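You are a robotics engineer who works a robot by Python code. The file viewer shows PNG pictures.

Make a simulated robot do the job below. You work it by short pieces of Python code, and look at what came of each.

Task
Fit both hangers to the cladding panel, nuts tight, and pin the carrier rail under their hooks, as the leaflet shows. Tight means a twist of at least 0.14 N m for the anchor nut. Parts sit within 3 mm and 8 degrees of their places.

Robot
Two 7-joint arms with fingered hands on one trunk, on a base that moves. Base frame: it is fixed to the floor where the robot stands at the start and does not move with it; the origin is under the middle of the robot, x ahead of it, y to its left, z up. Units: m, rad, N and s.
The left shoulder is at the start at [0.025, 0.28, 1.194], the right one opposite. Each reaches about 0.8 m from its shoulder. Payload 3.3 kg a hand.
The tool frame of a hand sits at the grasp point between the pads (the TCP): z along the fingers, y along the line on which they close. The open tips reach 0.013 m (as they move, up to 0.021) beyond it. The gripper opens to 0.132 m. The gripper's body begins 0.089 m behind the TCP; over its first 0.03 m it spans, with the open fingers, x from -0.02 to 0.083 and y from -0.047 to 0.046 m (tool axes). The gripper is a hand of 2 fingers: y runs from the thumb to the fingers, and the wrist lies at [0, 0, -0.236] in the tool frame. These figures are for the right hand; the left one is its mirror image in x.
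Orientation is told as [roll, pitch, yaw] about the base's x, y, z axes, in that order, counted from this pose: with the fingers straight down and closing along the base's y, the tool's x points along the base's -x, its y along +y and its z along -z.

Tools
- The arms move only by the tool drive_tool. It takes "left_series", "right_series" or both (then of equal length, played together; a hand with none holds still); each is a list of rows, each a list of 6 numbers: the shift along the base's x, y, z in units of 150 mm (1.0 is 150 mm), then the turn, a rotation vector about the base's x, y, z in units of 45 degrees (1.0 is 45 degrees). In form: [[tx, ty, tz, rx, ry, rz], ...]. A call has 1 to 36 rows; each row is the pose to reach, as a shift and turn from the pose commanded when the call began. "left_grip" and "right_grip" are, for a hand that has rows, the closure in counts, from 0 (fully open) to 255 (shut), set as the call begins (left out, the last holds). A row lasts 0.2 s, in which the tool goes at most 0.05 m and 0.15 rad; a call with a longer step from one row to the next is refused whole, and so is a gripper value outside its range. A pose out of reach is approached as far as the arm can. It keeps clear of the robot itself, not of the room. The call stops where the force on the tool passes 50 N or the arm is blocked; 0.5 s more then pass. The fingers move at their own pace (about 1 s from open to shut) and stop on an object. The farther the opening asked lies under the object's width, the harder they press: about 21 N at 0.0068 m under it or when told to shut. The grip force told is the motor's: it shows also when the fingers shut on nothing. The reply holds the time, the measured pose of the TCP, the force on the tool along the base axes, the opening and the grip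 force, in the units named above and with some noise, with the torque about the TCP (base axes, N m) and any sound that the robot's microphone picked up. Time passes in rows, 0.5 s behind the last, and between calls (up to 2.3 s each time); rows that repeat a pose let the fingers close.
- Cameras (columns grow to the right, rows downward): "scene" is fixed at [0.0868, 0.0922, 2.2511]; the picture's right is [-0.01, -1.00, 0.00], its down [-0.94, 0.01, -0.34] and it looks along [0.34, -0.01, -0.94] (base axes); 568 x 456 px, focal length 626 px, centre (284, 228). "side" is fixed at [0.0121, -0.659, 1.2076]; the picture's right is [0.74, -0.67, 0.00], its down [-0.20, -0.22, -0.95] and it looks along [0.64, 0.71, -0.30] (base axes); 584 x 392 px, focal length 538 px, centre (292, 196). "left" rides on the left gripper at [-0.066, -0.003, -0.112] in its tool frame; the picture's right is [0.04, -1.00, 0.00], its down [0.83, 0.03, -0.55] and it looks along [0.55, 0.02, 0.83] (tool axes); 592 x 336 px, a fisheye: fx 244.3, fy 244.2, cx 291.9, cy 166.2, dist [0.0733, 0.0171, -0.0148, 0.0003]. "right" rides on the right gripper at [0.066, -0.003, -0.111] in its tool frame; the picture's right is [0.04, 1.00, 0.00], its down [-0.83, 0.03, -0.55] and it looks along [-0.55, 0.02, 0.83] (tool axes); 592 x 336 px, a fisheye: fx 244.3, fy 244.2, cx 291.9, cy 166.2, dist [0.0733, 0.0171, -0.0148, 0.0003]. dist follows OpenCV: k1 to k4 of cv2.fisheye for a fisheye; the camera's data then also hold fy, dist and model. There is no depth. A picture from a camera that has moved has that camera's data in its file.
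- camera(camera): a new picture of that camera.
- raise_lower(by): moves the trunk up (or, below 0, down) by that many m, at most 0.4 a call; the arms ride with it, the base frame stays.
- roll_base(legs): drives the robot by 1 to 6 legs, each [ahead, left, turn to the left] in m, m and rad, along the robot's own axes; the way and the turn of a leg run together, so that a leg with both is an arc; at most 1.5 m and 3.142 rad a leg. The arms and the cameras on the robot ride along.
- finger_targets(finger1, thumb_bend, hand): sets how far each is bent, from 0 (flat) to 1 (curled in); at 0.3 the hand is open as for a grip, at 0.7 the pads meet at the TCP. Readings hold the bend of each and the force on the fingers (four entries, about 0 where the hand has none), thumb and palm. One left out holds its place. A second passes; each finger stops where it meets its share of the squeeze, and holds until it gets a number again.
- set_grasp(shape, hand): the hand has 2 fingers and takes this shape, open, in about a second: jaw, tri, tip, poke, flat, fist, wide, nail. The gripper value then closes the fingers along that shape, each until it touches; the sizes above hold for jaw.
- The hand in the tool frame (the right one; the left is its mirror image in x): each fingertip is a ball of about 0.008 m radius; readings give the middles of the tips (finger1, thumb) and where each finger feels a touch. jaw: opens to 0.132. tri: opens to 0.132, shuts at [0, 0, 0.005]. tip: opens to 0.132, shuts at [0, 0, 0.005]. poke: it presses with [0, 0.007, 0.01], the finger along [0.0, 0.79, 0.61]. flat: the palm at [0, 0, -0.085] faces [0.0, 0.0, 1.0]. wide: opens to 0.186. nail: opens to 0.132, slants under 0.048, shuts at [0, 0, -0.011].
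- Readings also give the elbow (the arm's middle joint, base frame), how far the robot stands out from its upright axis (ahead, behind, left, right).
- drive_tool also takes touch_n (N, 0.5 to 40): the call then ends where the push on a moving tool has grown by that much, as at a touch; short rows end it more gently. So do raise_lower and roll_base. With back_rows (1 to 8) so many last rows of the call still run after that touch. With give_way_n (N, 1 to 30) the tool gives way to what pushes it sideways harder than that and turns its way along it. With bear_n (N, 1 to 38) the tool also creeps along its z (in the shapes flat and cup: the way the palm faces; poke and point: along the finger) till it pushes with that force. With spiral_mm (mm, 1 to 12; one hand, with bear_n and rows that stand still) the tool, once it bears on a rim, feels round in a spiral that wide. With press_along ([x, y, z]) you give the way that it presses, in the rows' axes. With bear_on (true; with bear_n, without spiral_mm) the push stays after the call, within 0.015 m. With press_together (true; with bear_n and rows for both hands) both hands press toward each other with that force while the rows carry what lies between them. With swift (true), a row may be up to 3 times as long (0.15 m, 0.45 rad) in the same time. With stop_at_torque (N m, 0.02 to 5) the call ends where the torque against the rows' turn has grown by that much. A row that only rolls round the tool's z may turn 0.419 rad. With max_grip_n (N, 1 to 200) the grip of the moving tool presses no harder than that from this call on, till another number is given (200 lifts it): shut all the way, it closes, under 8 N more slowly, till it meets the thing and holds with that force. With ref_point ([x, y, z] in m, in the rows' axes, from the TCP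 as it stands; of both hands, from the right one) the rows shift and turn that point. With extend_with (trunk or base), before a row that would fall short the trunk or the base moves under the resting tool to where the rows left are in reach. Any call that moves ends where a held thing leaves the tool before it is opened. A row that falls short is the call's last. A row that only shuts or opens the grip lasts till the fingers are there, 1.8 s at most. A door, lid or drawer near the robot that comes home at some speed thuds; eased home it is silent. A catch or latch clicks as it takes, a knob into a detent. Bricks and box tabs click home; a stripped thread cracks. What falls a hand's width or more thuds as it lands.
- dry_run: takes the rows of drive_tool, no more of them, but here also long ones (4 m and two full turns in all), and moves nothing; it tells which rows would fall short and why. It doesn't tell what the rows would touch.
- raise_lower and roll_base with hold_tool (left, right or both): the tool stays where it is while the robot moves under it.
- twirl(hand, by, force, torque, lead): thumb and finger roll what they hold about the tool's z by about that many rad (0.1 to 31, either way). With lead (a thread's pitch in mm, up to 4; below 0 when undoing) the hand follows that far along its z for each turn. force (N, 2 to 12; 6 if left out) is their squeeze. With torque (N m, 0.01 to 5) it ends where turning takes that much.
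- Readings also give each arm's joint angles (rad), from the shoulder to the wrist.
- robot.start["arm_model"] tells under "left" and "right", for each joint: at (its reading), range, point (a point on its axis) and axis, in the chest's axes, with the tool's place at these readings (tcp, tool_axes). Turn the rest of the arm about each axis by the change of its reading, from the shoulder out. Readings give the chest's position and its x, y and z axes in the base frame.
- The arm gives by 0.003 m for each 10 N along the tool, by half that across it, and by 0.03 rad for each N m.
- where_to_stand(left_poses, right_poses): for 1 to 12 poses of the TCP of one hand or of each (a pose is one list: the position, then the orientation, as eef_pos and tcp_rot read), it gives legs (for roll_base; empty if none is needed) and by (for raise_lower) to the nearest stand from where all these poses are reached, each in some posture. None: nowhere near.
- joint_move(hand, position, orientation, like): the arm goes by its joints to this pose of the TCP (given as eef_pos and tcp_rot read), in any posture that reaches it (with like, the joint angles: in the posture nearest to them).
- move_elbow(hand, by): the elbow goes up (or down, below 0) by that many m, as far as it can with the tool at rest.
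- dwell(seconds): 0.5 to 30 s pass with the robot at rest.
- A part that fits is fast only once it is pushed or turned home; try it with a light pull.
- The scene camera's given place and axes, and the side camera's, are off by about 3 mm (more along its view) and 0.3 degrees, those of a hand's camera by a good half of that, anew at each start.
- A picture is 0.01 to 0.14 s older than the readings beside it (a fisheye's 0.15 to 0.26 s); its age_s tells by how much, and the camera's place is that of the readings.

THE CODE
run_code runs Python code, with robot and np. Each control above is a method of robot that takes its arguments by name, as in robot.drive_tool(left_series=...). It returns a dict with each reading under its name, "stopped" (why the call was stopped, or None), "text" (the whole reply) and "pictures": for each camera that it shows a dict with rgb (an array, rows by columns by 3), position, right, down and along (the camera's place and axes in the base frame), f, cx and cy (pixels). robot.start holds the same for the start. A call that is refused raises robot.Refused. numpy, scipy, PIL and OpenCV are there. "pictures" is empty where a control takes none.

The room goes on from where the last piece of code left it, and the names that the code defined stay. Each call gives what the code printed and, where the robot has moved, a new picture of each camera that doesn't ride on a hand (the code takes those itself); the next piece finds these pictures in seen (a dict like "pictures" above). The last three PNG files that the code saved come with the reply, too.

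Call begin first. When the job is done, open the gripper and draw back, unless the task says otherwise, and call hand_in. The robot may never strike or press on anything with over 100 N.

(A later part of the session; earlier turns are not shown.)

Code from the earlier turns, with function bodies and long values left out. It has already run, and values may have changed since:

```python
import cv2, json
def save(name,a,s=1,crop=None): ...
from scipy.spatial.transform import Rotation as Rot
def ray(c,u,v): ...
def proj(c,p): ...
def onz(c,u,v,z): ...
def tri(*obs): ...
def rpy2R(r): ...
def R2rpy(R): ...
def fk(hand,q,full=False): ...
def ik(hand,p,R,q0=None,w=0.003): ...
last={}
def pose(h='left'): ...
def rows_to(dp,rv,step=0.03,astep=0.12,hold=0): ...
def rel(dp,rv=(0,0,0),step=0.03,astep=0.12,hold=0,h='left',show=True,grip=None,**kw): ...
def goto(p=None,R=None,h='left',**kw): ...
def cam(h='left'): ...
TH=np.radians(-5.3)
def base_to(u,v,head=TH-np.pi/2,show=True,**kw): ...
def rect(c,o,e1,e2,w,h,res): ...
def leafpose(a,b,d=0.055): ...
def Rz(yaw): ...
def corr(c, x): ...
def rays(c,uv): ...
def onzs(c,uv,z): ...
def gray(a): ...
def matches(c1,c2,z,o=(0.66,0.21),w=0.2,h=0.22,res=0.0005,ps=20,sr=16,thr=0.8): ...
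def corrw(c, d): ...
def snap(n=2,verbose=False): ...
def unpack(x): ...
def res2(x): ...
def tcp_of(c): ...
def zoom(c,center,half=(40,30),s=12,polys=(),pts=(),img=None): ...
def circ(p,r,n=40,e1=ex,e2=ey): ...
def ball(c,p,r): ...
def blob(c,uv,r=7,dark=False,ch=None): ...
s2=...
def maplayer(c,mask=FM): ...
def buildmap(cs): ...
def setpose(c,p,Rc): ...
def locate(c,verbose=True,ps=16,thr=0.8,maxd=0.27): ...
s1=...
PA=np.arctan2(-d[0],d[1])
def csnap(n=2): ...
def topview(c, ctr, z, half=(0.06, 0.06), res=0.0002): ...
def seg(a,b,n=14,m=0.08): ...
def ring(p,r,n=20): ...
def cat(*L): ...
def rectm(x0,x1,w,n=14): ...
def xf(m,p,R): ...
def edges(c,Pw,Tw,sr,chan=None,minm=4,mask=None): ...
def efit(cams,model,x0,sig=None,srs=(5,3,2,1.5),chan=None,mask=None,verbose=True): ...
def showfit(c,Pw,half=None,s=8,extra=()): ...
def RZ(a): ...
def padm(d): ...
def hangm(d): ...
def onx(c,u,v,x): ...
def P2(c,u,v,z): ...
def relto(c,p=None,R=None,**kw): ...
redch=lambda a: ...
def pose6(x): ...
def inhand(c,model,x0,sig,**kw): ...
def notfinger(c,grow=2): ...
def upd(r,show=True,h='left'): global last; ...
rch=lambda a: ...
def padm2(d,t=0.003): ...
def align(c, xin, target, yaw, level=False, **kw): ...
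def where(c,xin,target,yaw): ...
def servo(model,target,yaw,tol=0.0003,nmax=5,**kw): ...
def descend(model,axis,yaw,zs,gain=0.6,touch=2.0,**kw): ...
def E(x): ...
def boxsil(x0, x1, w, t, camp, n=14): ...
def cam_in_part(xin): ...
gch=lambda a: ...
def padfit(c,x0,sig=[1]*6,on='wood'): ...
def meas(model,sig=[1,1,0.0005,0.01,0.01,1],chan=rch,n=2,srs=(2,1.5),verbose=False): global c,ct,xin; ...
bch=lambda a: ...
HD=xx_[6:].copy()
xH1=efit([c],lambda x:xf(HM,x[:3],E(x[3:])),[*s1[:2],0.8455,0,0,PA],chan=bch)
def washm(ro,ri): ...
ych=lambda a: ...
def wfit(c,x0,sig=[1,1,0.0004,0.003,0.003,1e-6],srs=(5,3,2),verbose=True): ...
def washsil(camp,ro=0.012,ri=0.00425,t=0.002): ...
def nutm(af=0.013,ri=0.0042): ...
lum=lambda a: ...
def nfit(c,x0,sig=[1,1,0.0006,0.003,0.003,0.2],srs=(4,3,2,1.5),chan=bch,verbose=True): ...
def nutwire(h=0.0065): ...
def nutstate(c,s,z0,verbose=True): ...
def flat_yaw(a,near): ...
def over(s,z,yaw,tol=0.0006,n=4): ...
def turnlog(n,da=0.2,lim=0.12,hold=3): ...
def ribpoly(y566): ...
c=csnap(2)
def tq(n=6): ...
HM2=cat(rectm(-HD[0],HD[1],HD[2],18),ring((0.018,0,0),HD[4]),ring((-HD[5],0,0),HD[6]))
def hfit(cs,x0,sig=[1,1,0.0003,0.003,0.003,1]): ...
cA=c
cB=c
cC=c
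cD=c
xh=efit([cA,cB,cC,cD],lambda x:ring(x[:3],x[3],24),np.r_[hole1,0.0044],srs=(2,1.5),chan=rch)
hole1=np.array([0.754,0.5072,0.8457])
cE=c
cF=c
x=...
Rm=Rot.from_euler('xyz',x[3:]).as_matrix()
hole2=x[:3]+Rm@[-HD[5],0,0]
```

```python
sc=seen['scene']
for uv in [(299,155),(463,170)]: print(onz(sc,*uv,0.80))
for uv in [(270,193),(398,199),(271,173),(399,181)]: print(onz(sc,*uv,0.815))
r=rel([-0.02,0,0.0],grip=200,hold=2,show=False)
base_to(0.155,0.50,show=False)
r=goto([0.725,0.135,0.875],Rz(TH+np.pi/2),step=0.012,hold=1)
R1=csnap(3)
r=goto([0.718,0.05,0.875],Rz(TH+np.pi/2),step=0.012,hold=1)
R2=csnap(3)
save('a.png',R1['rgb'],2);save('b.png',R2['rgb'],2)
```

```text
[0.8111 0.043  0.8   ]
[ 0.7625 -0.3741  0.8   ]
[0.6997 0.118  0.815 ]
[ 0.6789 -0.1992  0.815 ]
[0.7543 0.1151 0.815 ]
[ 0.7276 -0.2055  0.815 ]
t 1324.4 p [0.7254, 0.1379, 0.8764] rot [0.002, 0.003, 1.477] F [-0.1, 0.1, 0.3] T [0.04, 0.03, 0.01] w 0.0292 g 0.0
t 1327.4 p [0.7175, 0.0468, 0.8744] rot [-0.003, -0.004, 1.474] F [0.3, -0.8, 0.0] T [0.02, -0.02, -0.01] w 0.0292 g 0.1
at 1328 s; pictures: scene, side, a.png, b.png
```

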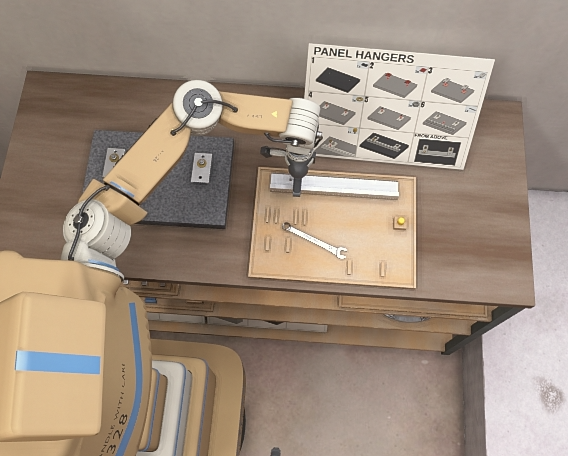

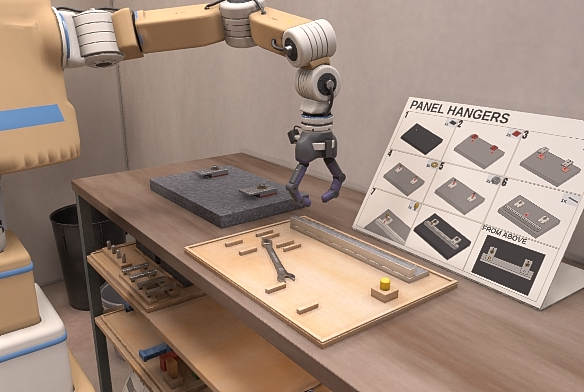

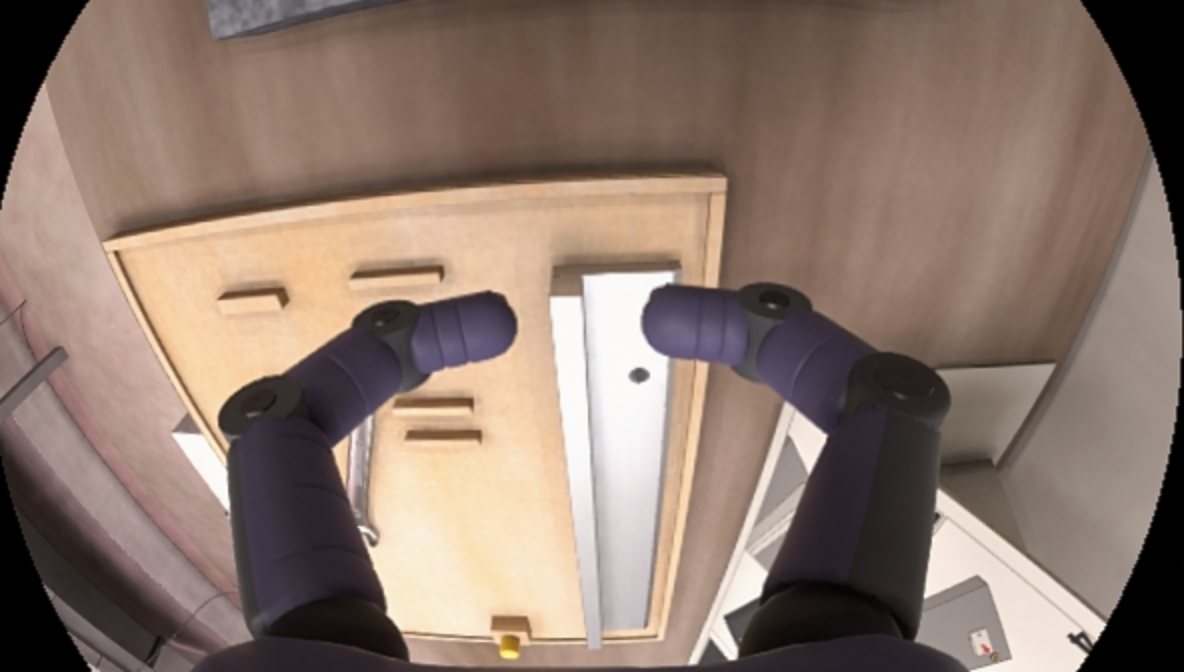

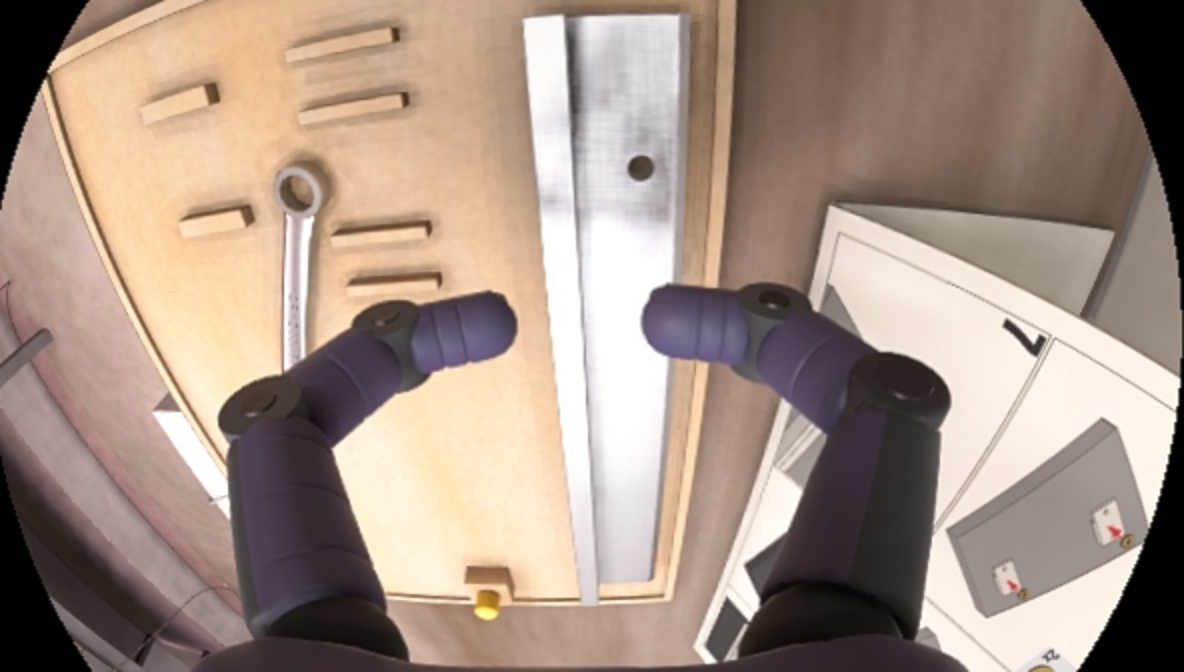

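```python
r=goto([0.70,0.06,0.875],Rz(TH+np.pi),step=0.012,hold=1,show=False)
R3=csnap(3)
r=goto([0.70,0.05,0.875],Rz(TH+np.pi/2),step=0.012,hold=1,show=False)
base_to(0.155,0.30,show=False)
r=goto([0.69,-0.16,0.875],Rz(TH+np.pi/2),step=0.012,hold=1)
R4=csnap(3)
r=goto([0.67,-0.17,0.875],Rz(TH+np.pi),step=0.012,hold=1)
R5=csnap(3)
save('a.png',R3['rgb'],2);save('b.png',R4['rgb'],2);save('c.png',R5['rgb'],2)
```

```text
t 1338.9 p [0.6892, -0.1623, 0.8735] rot [-0.002, -0.002, 1.48] F [-0.1, -0.1, 0.1] T [0.02, -0.01, -0.03] w 0.0292 g 0.0
t 1343.8 p [0.6713, -0.1706, 0.8755] rot [-0.001, 0.002, 3.044] F [0.5, 0.4, -1.3] T [-0.02, 0.0, 0.0] w 0.0292 g 0.0
at 1345 s; pictures: scene, side, a.png, b.png, c.png
```

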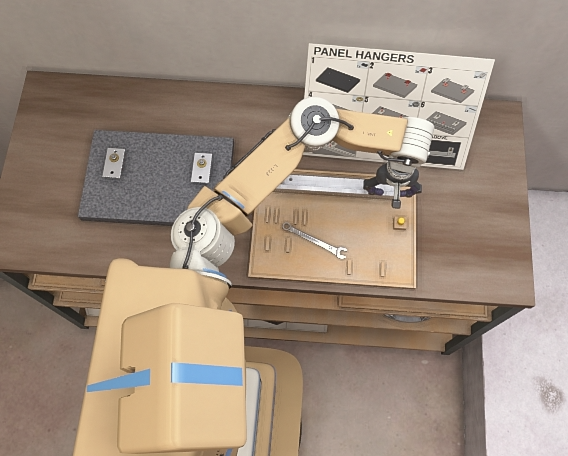

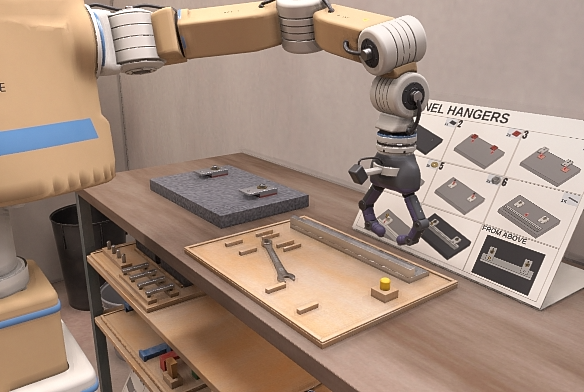

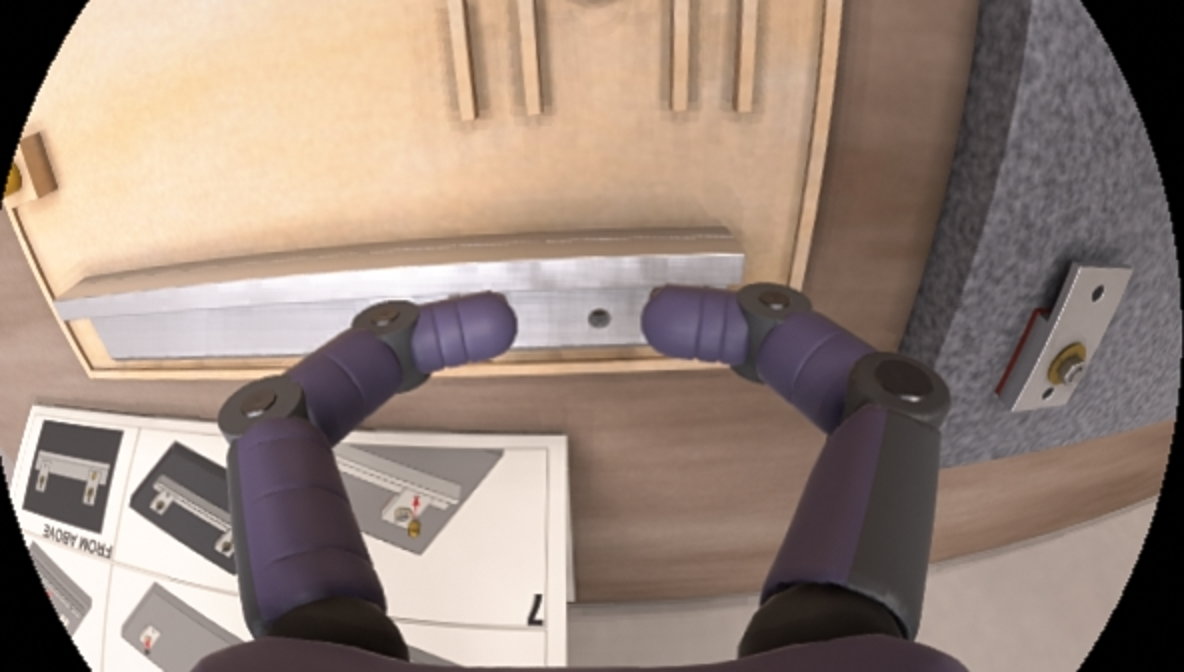

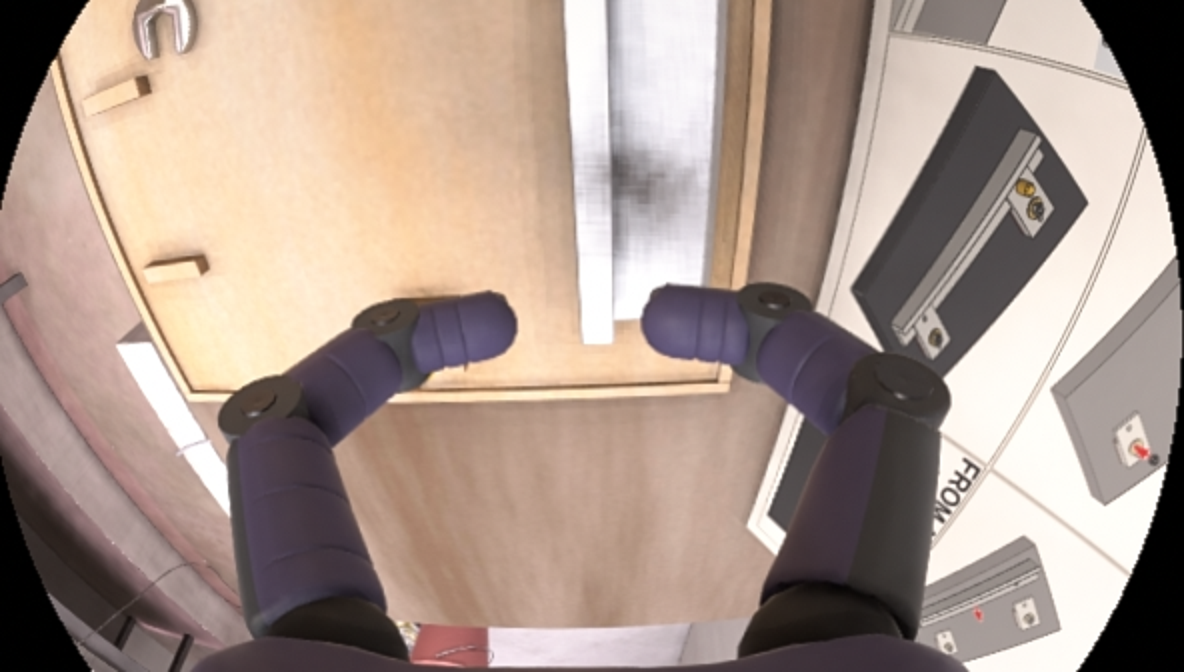

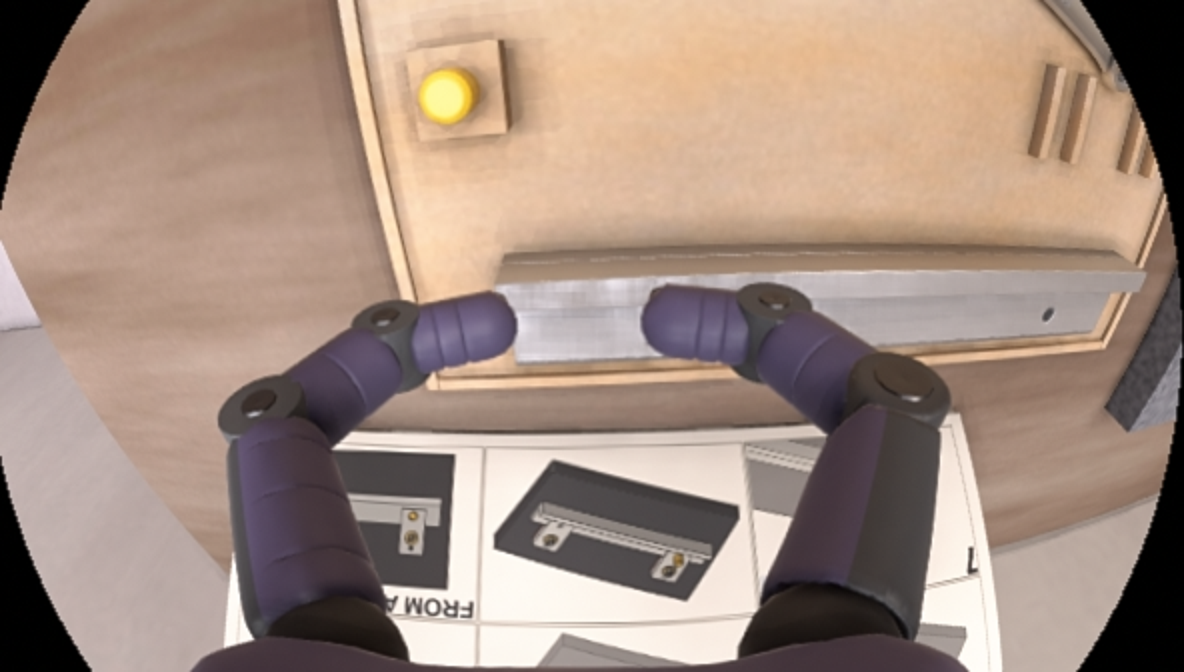

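```python
h=lambda c,u,v:(c,u/2-.25,v/2-.25)
print('hole',tri(h(R1,639,375),h(R2,640,167),h(R3,598,318)))
print('rib near +y',tri(h(R1,551,295),h(R2,524,17),h(R3,745,254)))
print('rib far +y',tri(h(R1,581,295),h(R2,566,14),h(R3,743,283)))
print('rib near -y',tri(h(R4,584,344),h(R5,499,283)))
print('bottom near +y',tri(h(R1,553,267),h(R3,727,227)))
print('flange +y',tri(h(R1,672,271),h(R2,680,13)))
print('flange bottom',P2(R1,680,262,0.8097))
save('a.png',zoom(R1,(308,150),(45,30),12),1)
save('b.png',zoom(R2,(305,45),(55,50),9),1)
save('c.png',zoom(R3,(335,140),(55,40),9),1)
```

```text
hole (array([0.7416, 0.0643, 0.8192]), [0.0008, 0.0005, 0.0004])
rib near +y (array([0.713 , 0.1168, 0.8347]), [0.0008, 0.0003, 0.0007])
rib far +y (array([0.7239, 0.116 , 0.8356]), [0.0005, 0.0005, 0.001])
rib near -y (array([ 0.6838, -0.2009,  0.8356]), [0.0009, 0.0009])
bottom near +y (array([0.7125, 0.1167, 0.8116]), [0.0008, 0.0008])
flange +y (array([0.7583, 0.1129, 0.8204]), [0.0001, 0.0001])
flange bottom [0.7632 0.1109 0.8097]
at 1345 s; pictures: a.png, b.png, c.png
```

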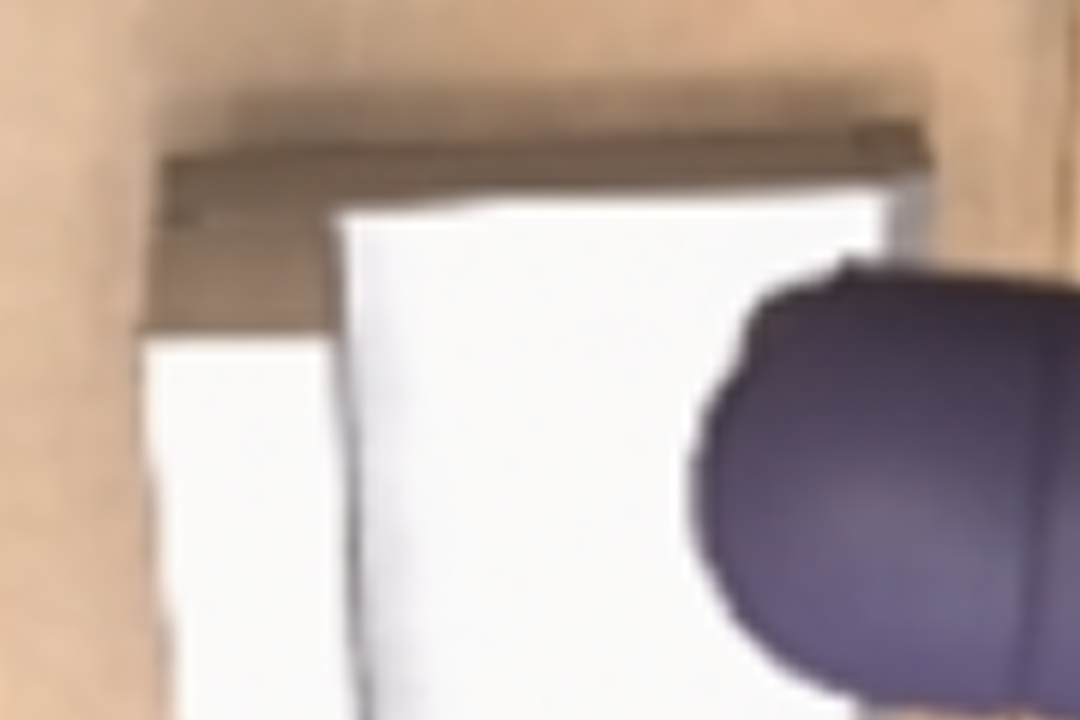

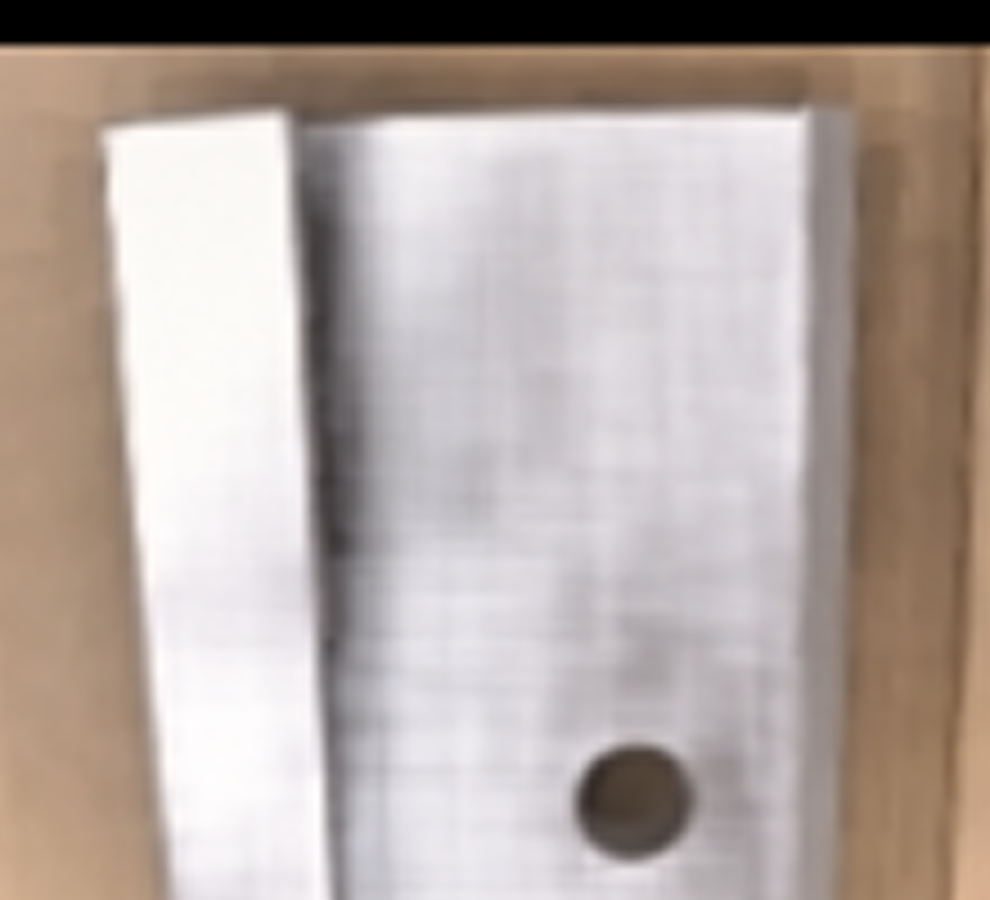

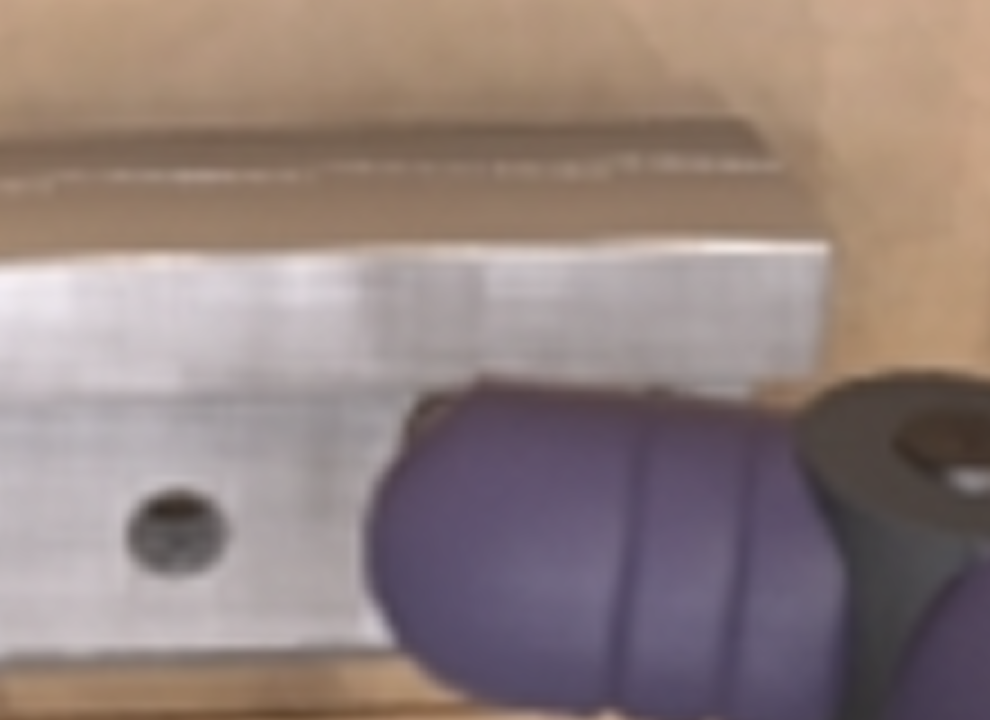

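```python
r=upd(robot.set_grasp(shape='jaw',hand='left'))
r=rel([0,0,0.005],grip=185,hold=3,max_grip_n=200)
base_to(0.155,0.41,show=False)
RA=-0.0917
r=goto([0.7038,-0.043,0.872],Rz(RA+np.pi/2),step=0.012,hold=1)
c=csnap(3);R6=c
# rail model: origin = hole axis at the rail's underside, x across toward the flange edge, y along toward the left end
RD=dict(un=-0.0333,uf=-0.0223,uc=0.0125,ue=0.0167,h=0.0256,t=0.0098,y1=0.05,y0=-0.27)
def railwire(d=RD,n=30):
    L=[seg((d['un'],d['y0'],d['h']),(d['un'],d['y1'],d['h']),n,0.01),seg((d['uf'],d['y0'],d['h']),(d['uf'],d['y1'],d['h']),n,0.01),
       seg((d['uc'],d['y0'],d['t']),(d['uc'],d['y1'],d['t']),n,0.01),
       seg((d['un'],d['y1'],d['h']),(d['uf'],d['y1'],d['h']),4,0.15),seg((d['un'],d['y0'],d['h']),(d['uf'],d['y0'],d['h']),4,0.15),
       seg((d['uf'],d['y1'],d['t']),(d['uc'],d['y1'],d['t']),8,0.1),seg((d['uf'],d['y0'],d['t']),(d['uc'],d['y0'],d['t']),8,0.1),ring((0,0,d['t']),0.0043,16)]
    return cat(*L)
def drawpts(c,Pw,s=2):
    o=cv2.resize(c['rgb'],None,fx=s,fy=s,interpolation=cv2.INTER_CUBIC)
    for q in (proj(c,Pw)+0.5)*s-0.5:
        if np.all(np.abs(q)<5000): cv2.circle(o,tuple(int(t) for t in np.round(q*16)),20,(0,200,0),-1,cv2.LINE_AA,4)
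    return o
xr=np.array([0.7416,0.0643,0.8097,RA])
Pw=xf(railwire(),xr[:3],RZ(xr[3]))[0]
save('a.png',drawpts(R6,Pw),1);save('b.png',drawpts(R2,Pw),1);save('c.png',drawpts(R4,Pw),1)
```

```text
t 1345.7 p [0.6712, -0.1706, 0.8756] rot [-0.001, 0.002, 3.043] F [0.4, 0.5, 0.1] T [-0.03, -0.01, 0.02] w 0.1257 g 0.0
t 1347.0 p [0.6701, -0.1714, 0.881] rot [-0.001, 0.002, 3.043] F [0.4, 0.8, 0.3] T [0.01, 0.03, -0.02] w 0.0608 g 0.1
t 1352.1 p [0.7031, -0.0437, 0.8727] rot [0.002, 0.001, 1.477] F [-0.8, -0.5, 0.5] T [-0.02, -0.04, -0.02] w 0.0356 g 0.0
at 1353 s; pictures: scene, side, a.png, b.png, c.png
```

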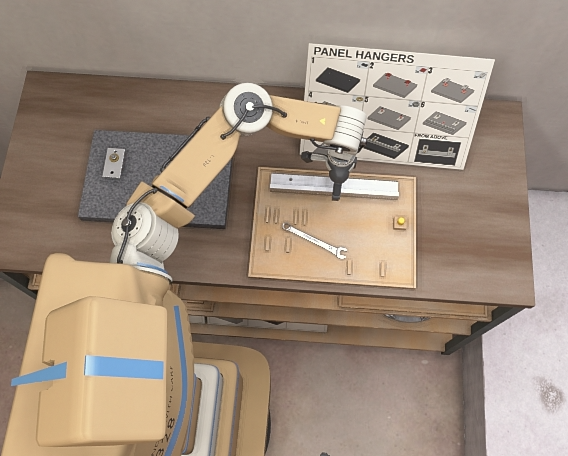

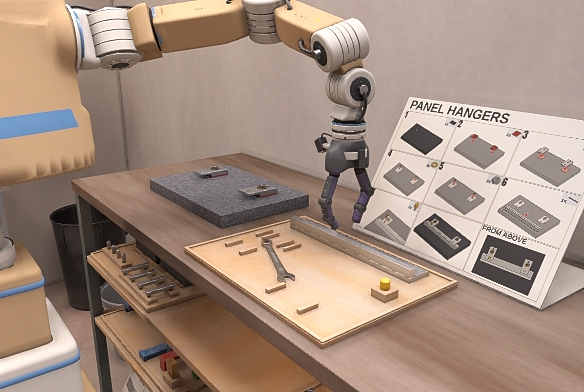

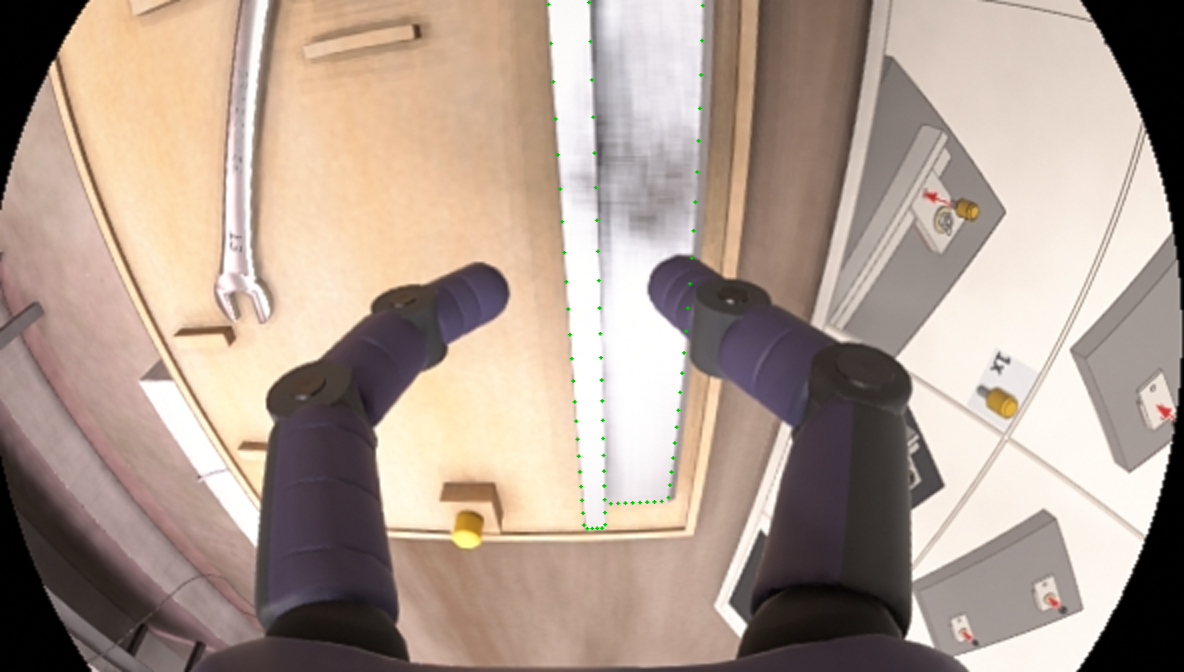

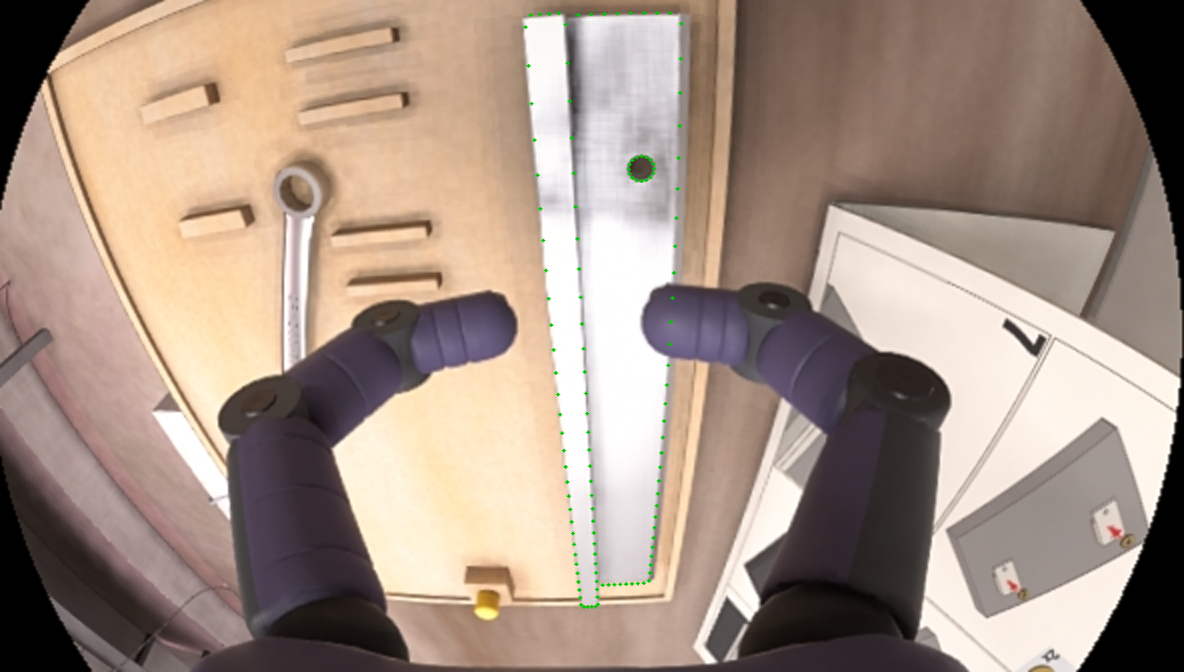

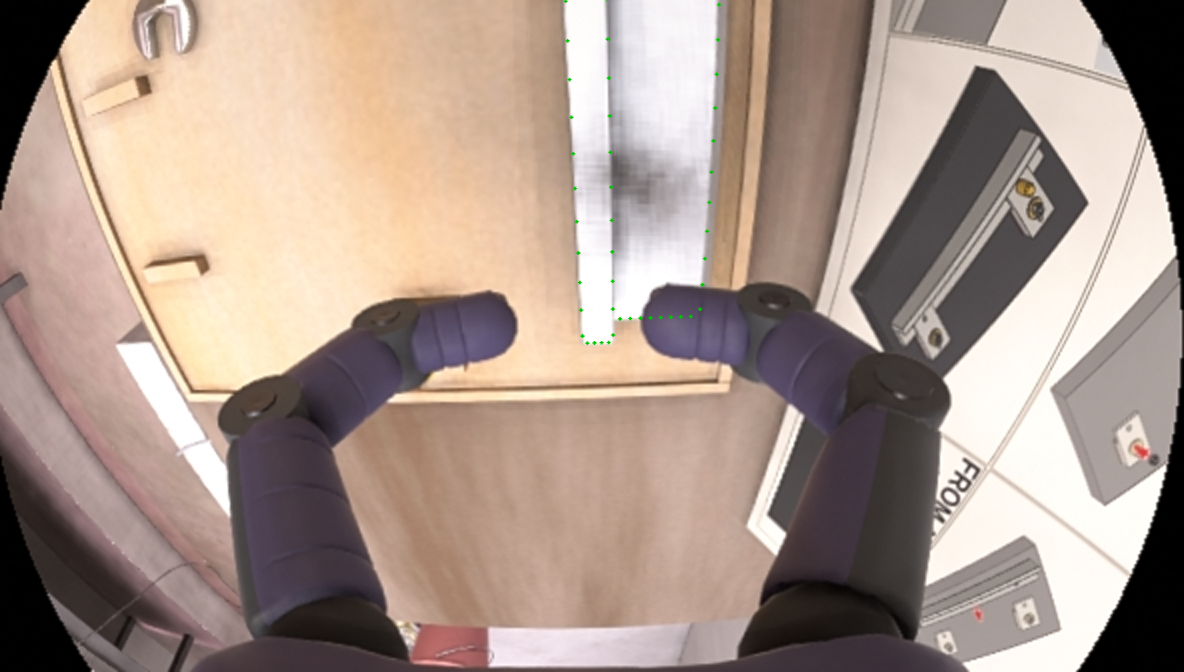

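```python
tgt=xr[:3]+RZ(RA)@[-0.0278,-0.1103,0.0248];print(tgt)
r=relto(c,tgt+[0,0,0.008],Rz(RA+np.pi/2),step=0.008,hold=1)
c=csnap(2);print(tcp_of(c)[0])
r=relto(c,tgt,Rz(RA+np.pi/2),step=0.002,hold=1,touch_n=3)
c=csnap(2);print(tcp_of(c)[0],last['left_fingertips'])
save('a.png',drawpts(c,Pw),1)
```

```text
[ 0.7038 -0.043   0.8345]
t 1354.4 p [0.7029, -0.0436, 0.8405] rot [0.001, -0.002, 1.477] F [-0.2, 0.9, 0.0] T [-0.03, 0.01, 0.03] w 0.0356 g 0.1
[ 0.7031 -0.0427  0.8411]
t 1356.6 p [0.7065, -0.0441, 0.8346] rot [0.003, -0.002, 1.477] F [-0.4, -0.4, 0.3] T [0.0, 0.0, -0.01] w 0.0356 g 0.0
[ 0.7059 -0.0424  0.8346] [[0.0008, 0.025, 0.0061], [0.0004, -0.0275, 0.0054]]
at 1358 s; pictures: scene, side, a.png
```

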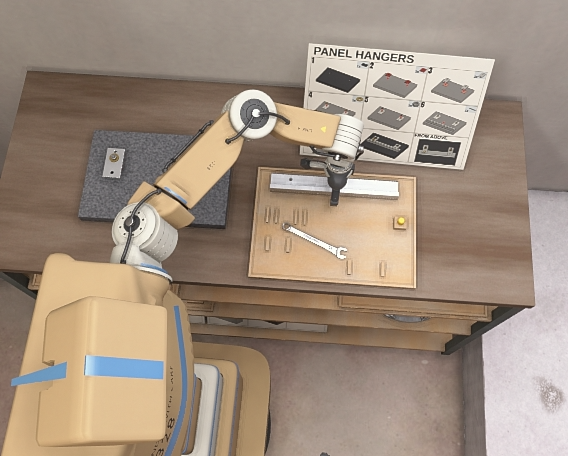

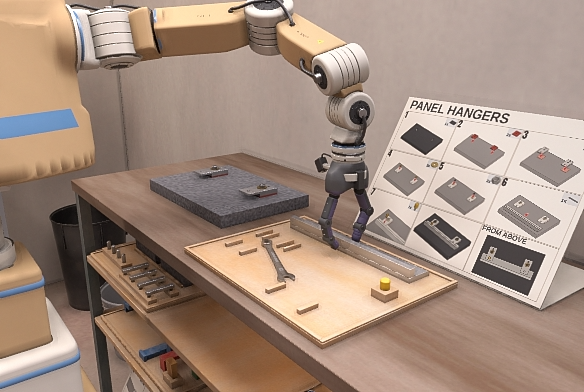

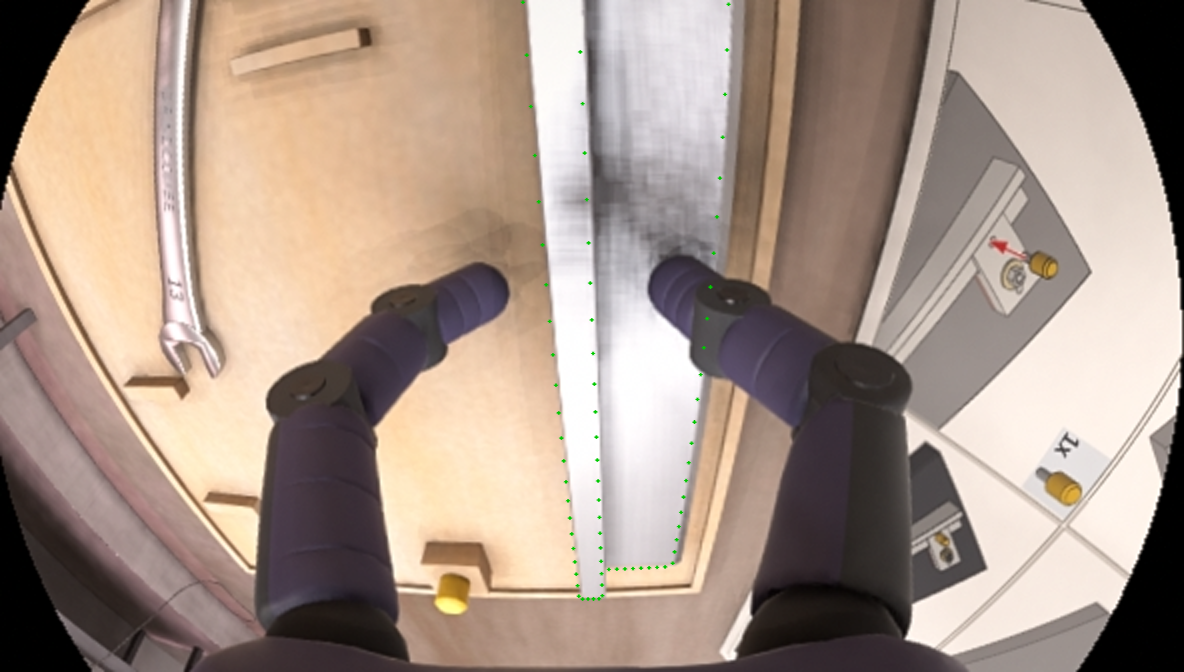

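```python
r=rel([-0.0012,0,0],hold=2)
r=rel([0,0,0],hold=6,grip=255,max_grip_n=200)
print(r['left_touch'],r['left_finger forces'])
r=rel([0,0,0.008],step=0.002,hold=4)
print(r['left_touch'],r['left_finger forces'],r['left_mean force'])
c=csnap(2)
Pw2=Pw+[0,0,0.008]
save('a.png',drawpts(c,Pw2),1)
```

```text
t 1358.3 p [0.7047, -0.044, 0.8345] rot [0.001, -0.002, 1.477] F [0.0, 0.6, -0.8] T [0.0, 0.01, 0.0] w 0.0356 g 0.0
t 1361.2 p [0.7047, -0.0439, 0.834] rot [0.003, -0.002, 1.477] F [-0.5, -1.5, -0.5] T [-0.02, -0.01, -0.01] w 0.0066 g 21.1
[[-0.0005, 0.0056, 0.0051], [0.0003, -0.006, 0.0037]] [19.5, 0.1, 0.0, 0.0, 19.6, 0.0]
t 1363.0 p [0.7039, -0.0409, 0.8436] rot [-0.001, 0.0, 1.488] F [-0.2, -0.4, -5.7] T [-0.01, 0.09, -0.03] w 0.006 g 21.1
[[-0.0007, 0.0068, 0.0054], [-0.0002, -0.0068, 0.0039]] [19.3, 0.0, 0.0, 0.1, 19.9, 0.1] [0.22, -0.11, -5.51]
at 1364 s; pictures: scene, side, a.png
```

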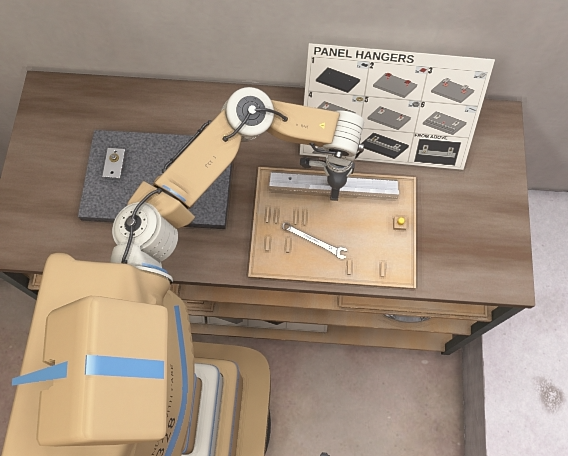

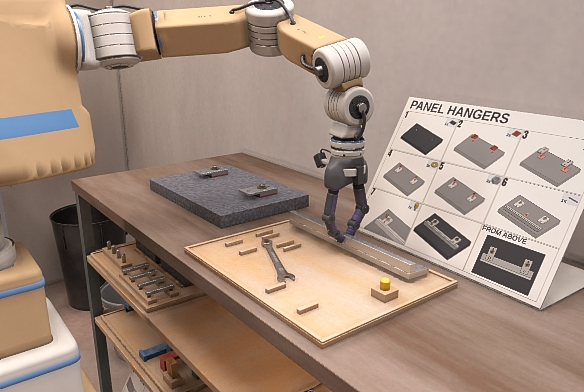

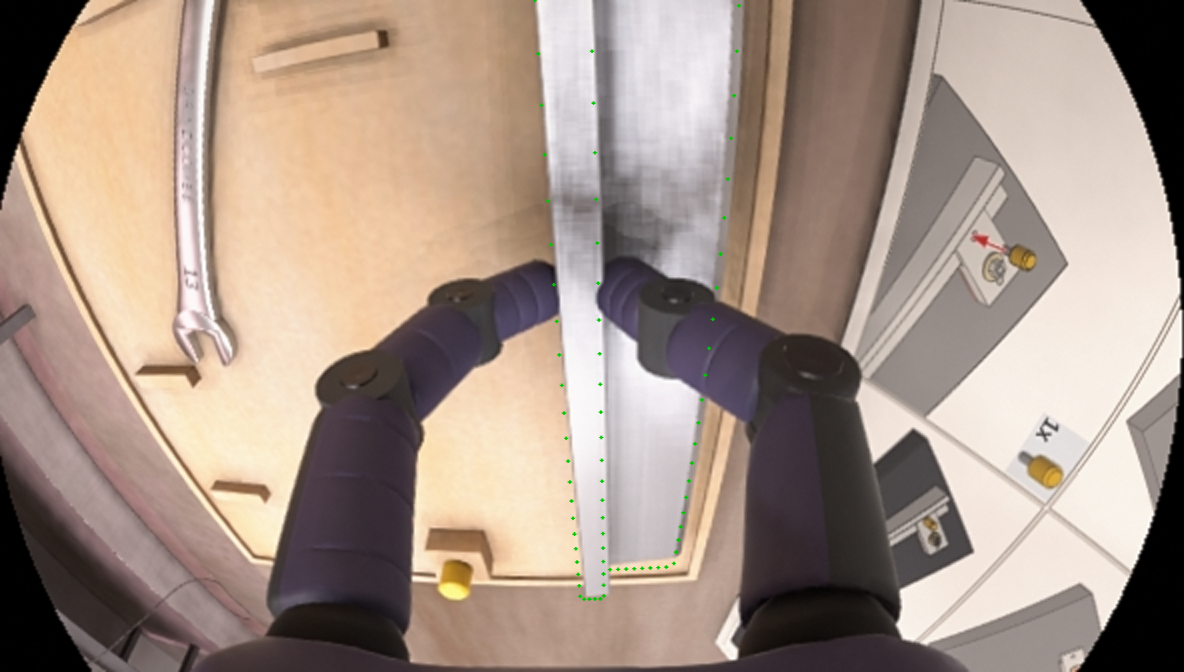

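```python
c0_=c
r=rel([0,0,0.008],step=0.002,hold=1)
c1_=csnap(2)
r=upd(robot.dwell(seconds=6));print(r['left_touch'],r['left_mean force'])
c2_=csnap(2)
save('a.png',np.hstack([zoom(cc,(315,270),(45,45),5) for cc in (c0_,c1_,c2_)]),1)
save('b.png',np.hstack([zoom(cc,(315,45),(65,45),3) for cc in (c0_,c1_,c2_)]),1)
```

```text
t 1365.3 p [0.7052, -0.043, 0.8529] rot [-0.001, 0.0, 1.485] F [-0.3, -0.1, -5.5] T [0.03, 0.07, 0.0] w 0.0059 g 21.0
t 1372.3 p [0.7051, -0.0431, 0.8528] rot [-0.002, -0.001, 1.486] F [-0.2, 0.8, -5.4] T [0.05, 0.11, -0.02] w 0.006 g 21.1
[[-0.0003, 0.0059, 0.0056], [-0.0002, -0.0058, 0.0045]] [0.06, -0.04, -5.78]
at 1373 s; pictures: scene, side, a.png, b.png
```

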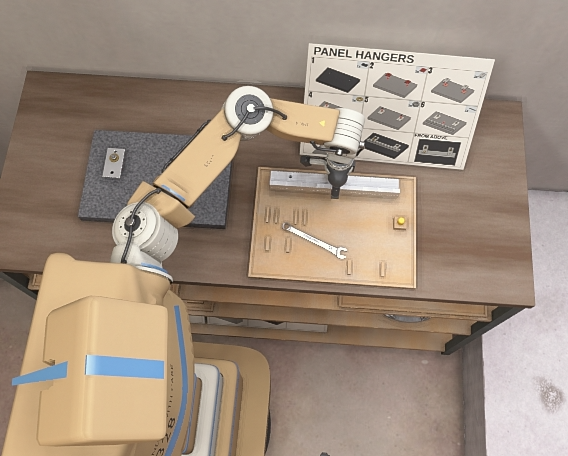

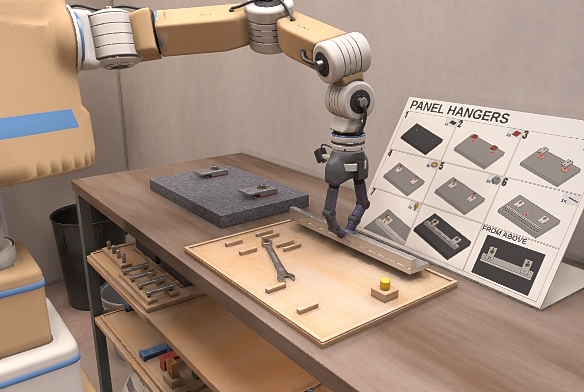

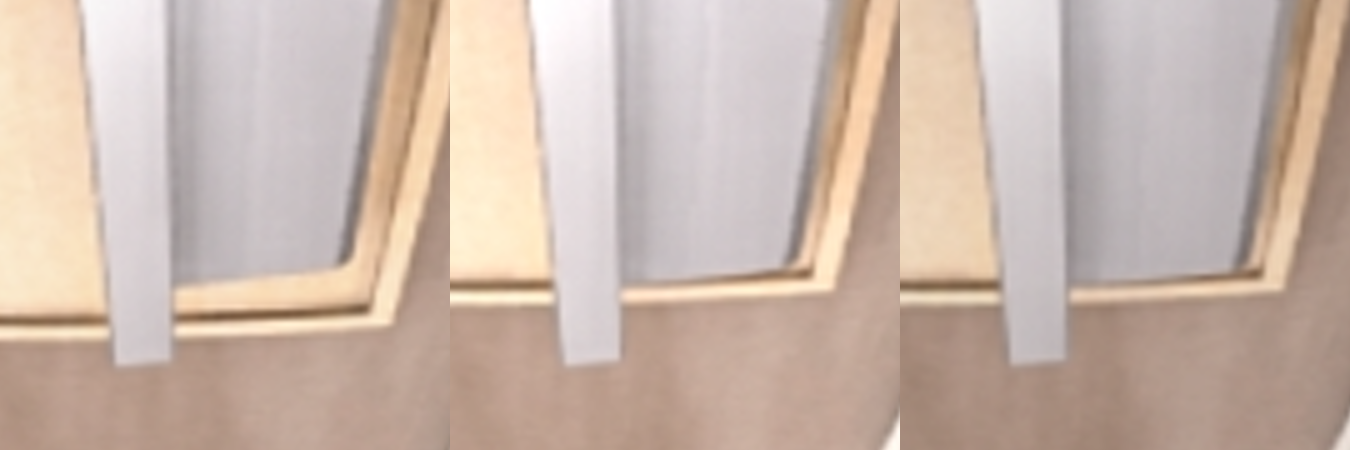

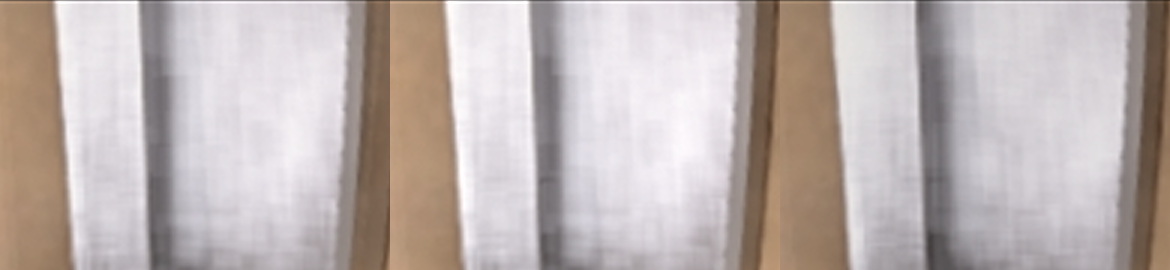

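```python
r=rel([-0.01,0.0,0.038],step=0.004,hold=1)
r=rel([-0.062,0.03,0.0],step=0.005,hold=1)
c3_=csnap(2)
save('a.png',np.hstack([zoom(cc,(315,270),(45,45),5) for cc in (c2_,c3_)]),1)
print(last['left_touch'],last['left_width'])
```

```text
t 1376.0 p [0.6932, -0.042, 0.8909] rot [-0.002, -0.001, 1.486] F [0.1, 0.5, -5.4] T [0.04, 0.1, -0.02] w 0.0059 g 20.7
t 1379.3 p [0.6309, -0.0126, 0.89] rot [0.0, -0.001, 1.486] F [0.5, 0.2, -6.2] T [0.01, 0.06, 0.01] w 0.0057 g 21.2
[[-0.0001, 0.0056, 0.0054], [0.0005, -0.0059, 0.0046]] 0.0057
at 1380 s; pictures: scene, side, a.png
```

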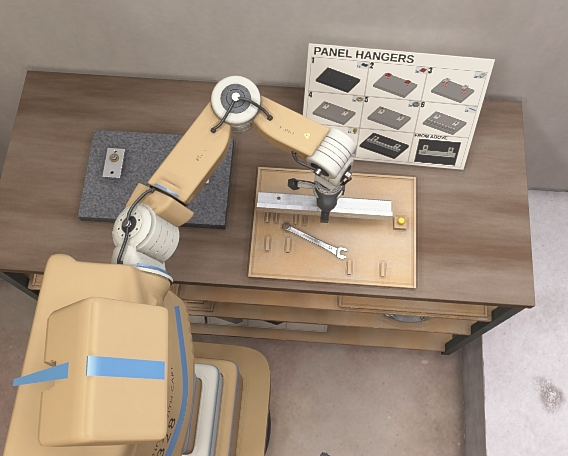

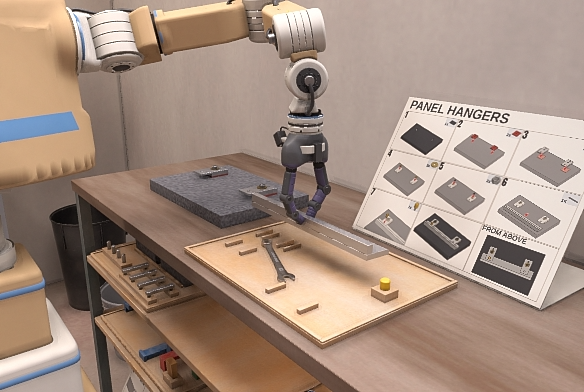

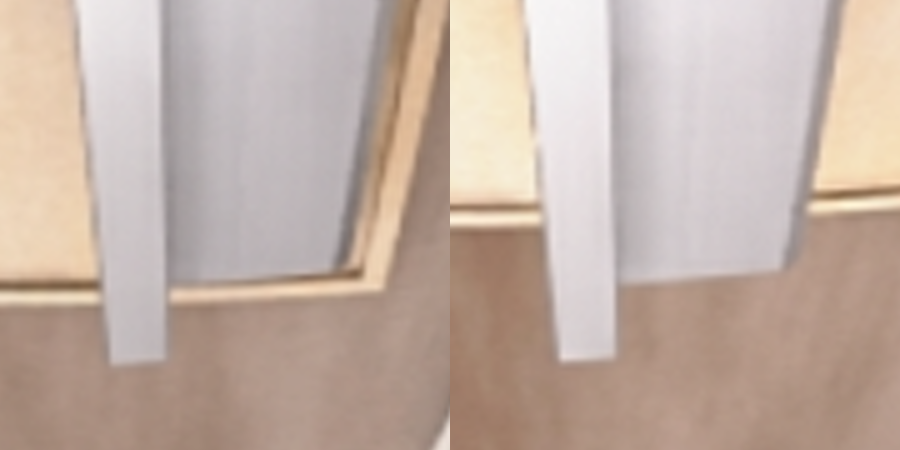

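```python
base_to(0.155,0.62)
base_to(0.155,0.825)
meas(None,verbose=True)
save('a.png',c['rgb'],2)
save('b.png',np.hstack([zoom(cc,(315,270),(45,45),5) for cc in (c3_,c)]),1)
print(last['left_touch'],last['left_width'])
```

```text
t 1382.5 p [0.6515, 0.194, 0.8903] rot [0.0, -0.001, 1.486] F [-0.2, -0.8, -5.7] T [0.04, 0.09, -0.01] w 0.0058 g 20.9
base u,v,head 0.154113037088705 0.6175758348569796 -1.671
t 1384.8 p [0.6691, 0.4021, 0.8907] rot [-0.001, -0.001, 1.481] F [0.0, -0.3, -6.0] T [-0.01, 0.05, 0.01] w 0.006 g 21.1
base u,v,head 0.15771332272336455 0.8255977518353329 -1.682
loc n 424 med 0.029 tcp [0.6686 0.402  0.89  ] [0.0003 0.0016 1.4814] read-loc [0.7362 0.4459 0.8212]
[[0.0, 0.0054, 0.006], [-0.0004, -0.0057, 0.0039]] 0.006
at 1386 s; pictures: scene, side, a.png, b.png
```

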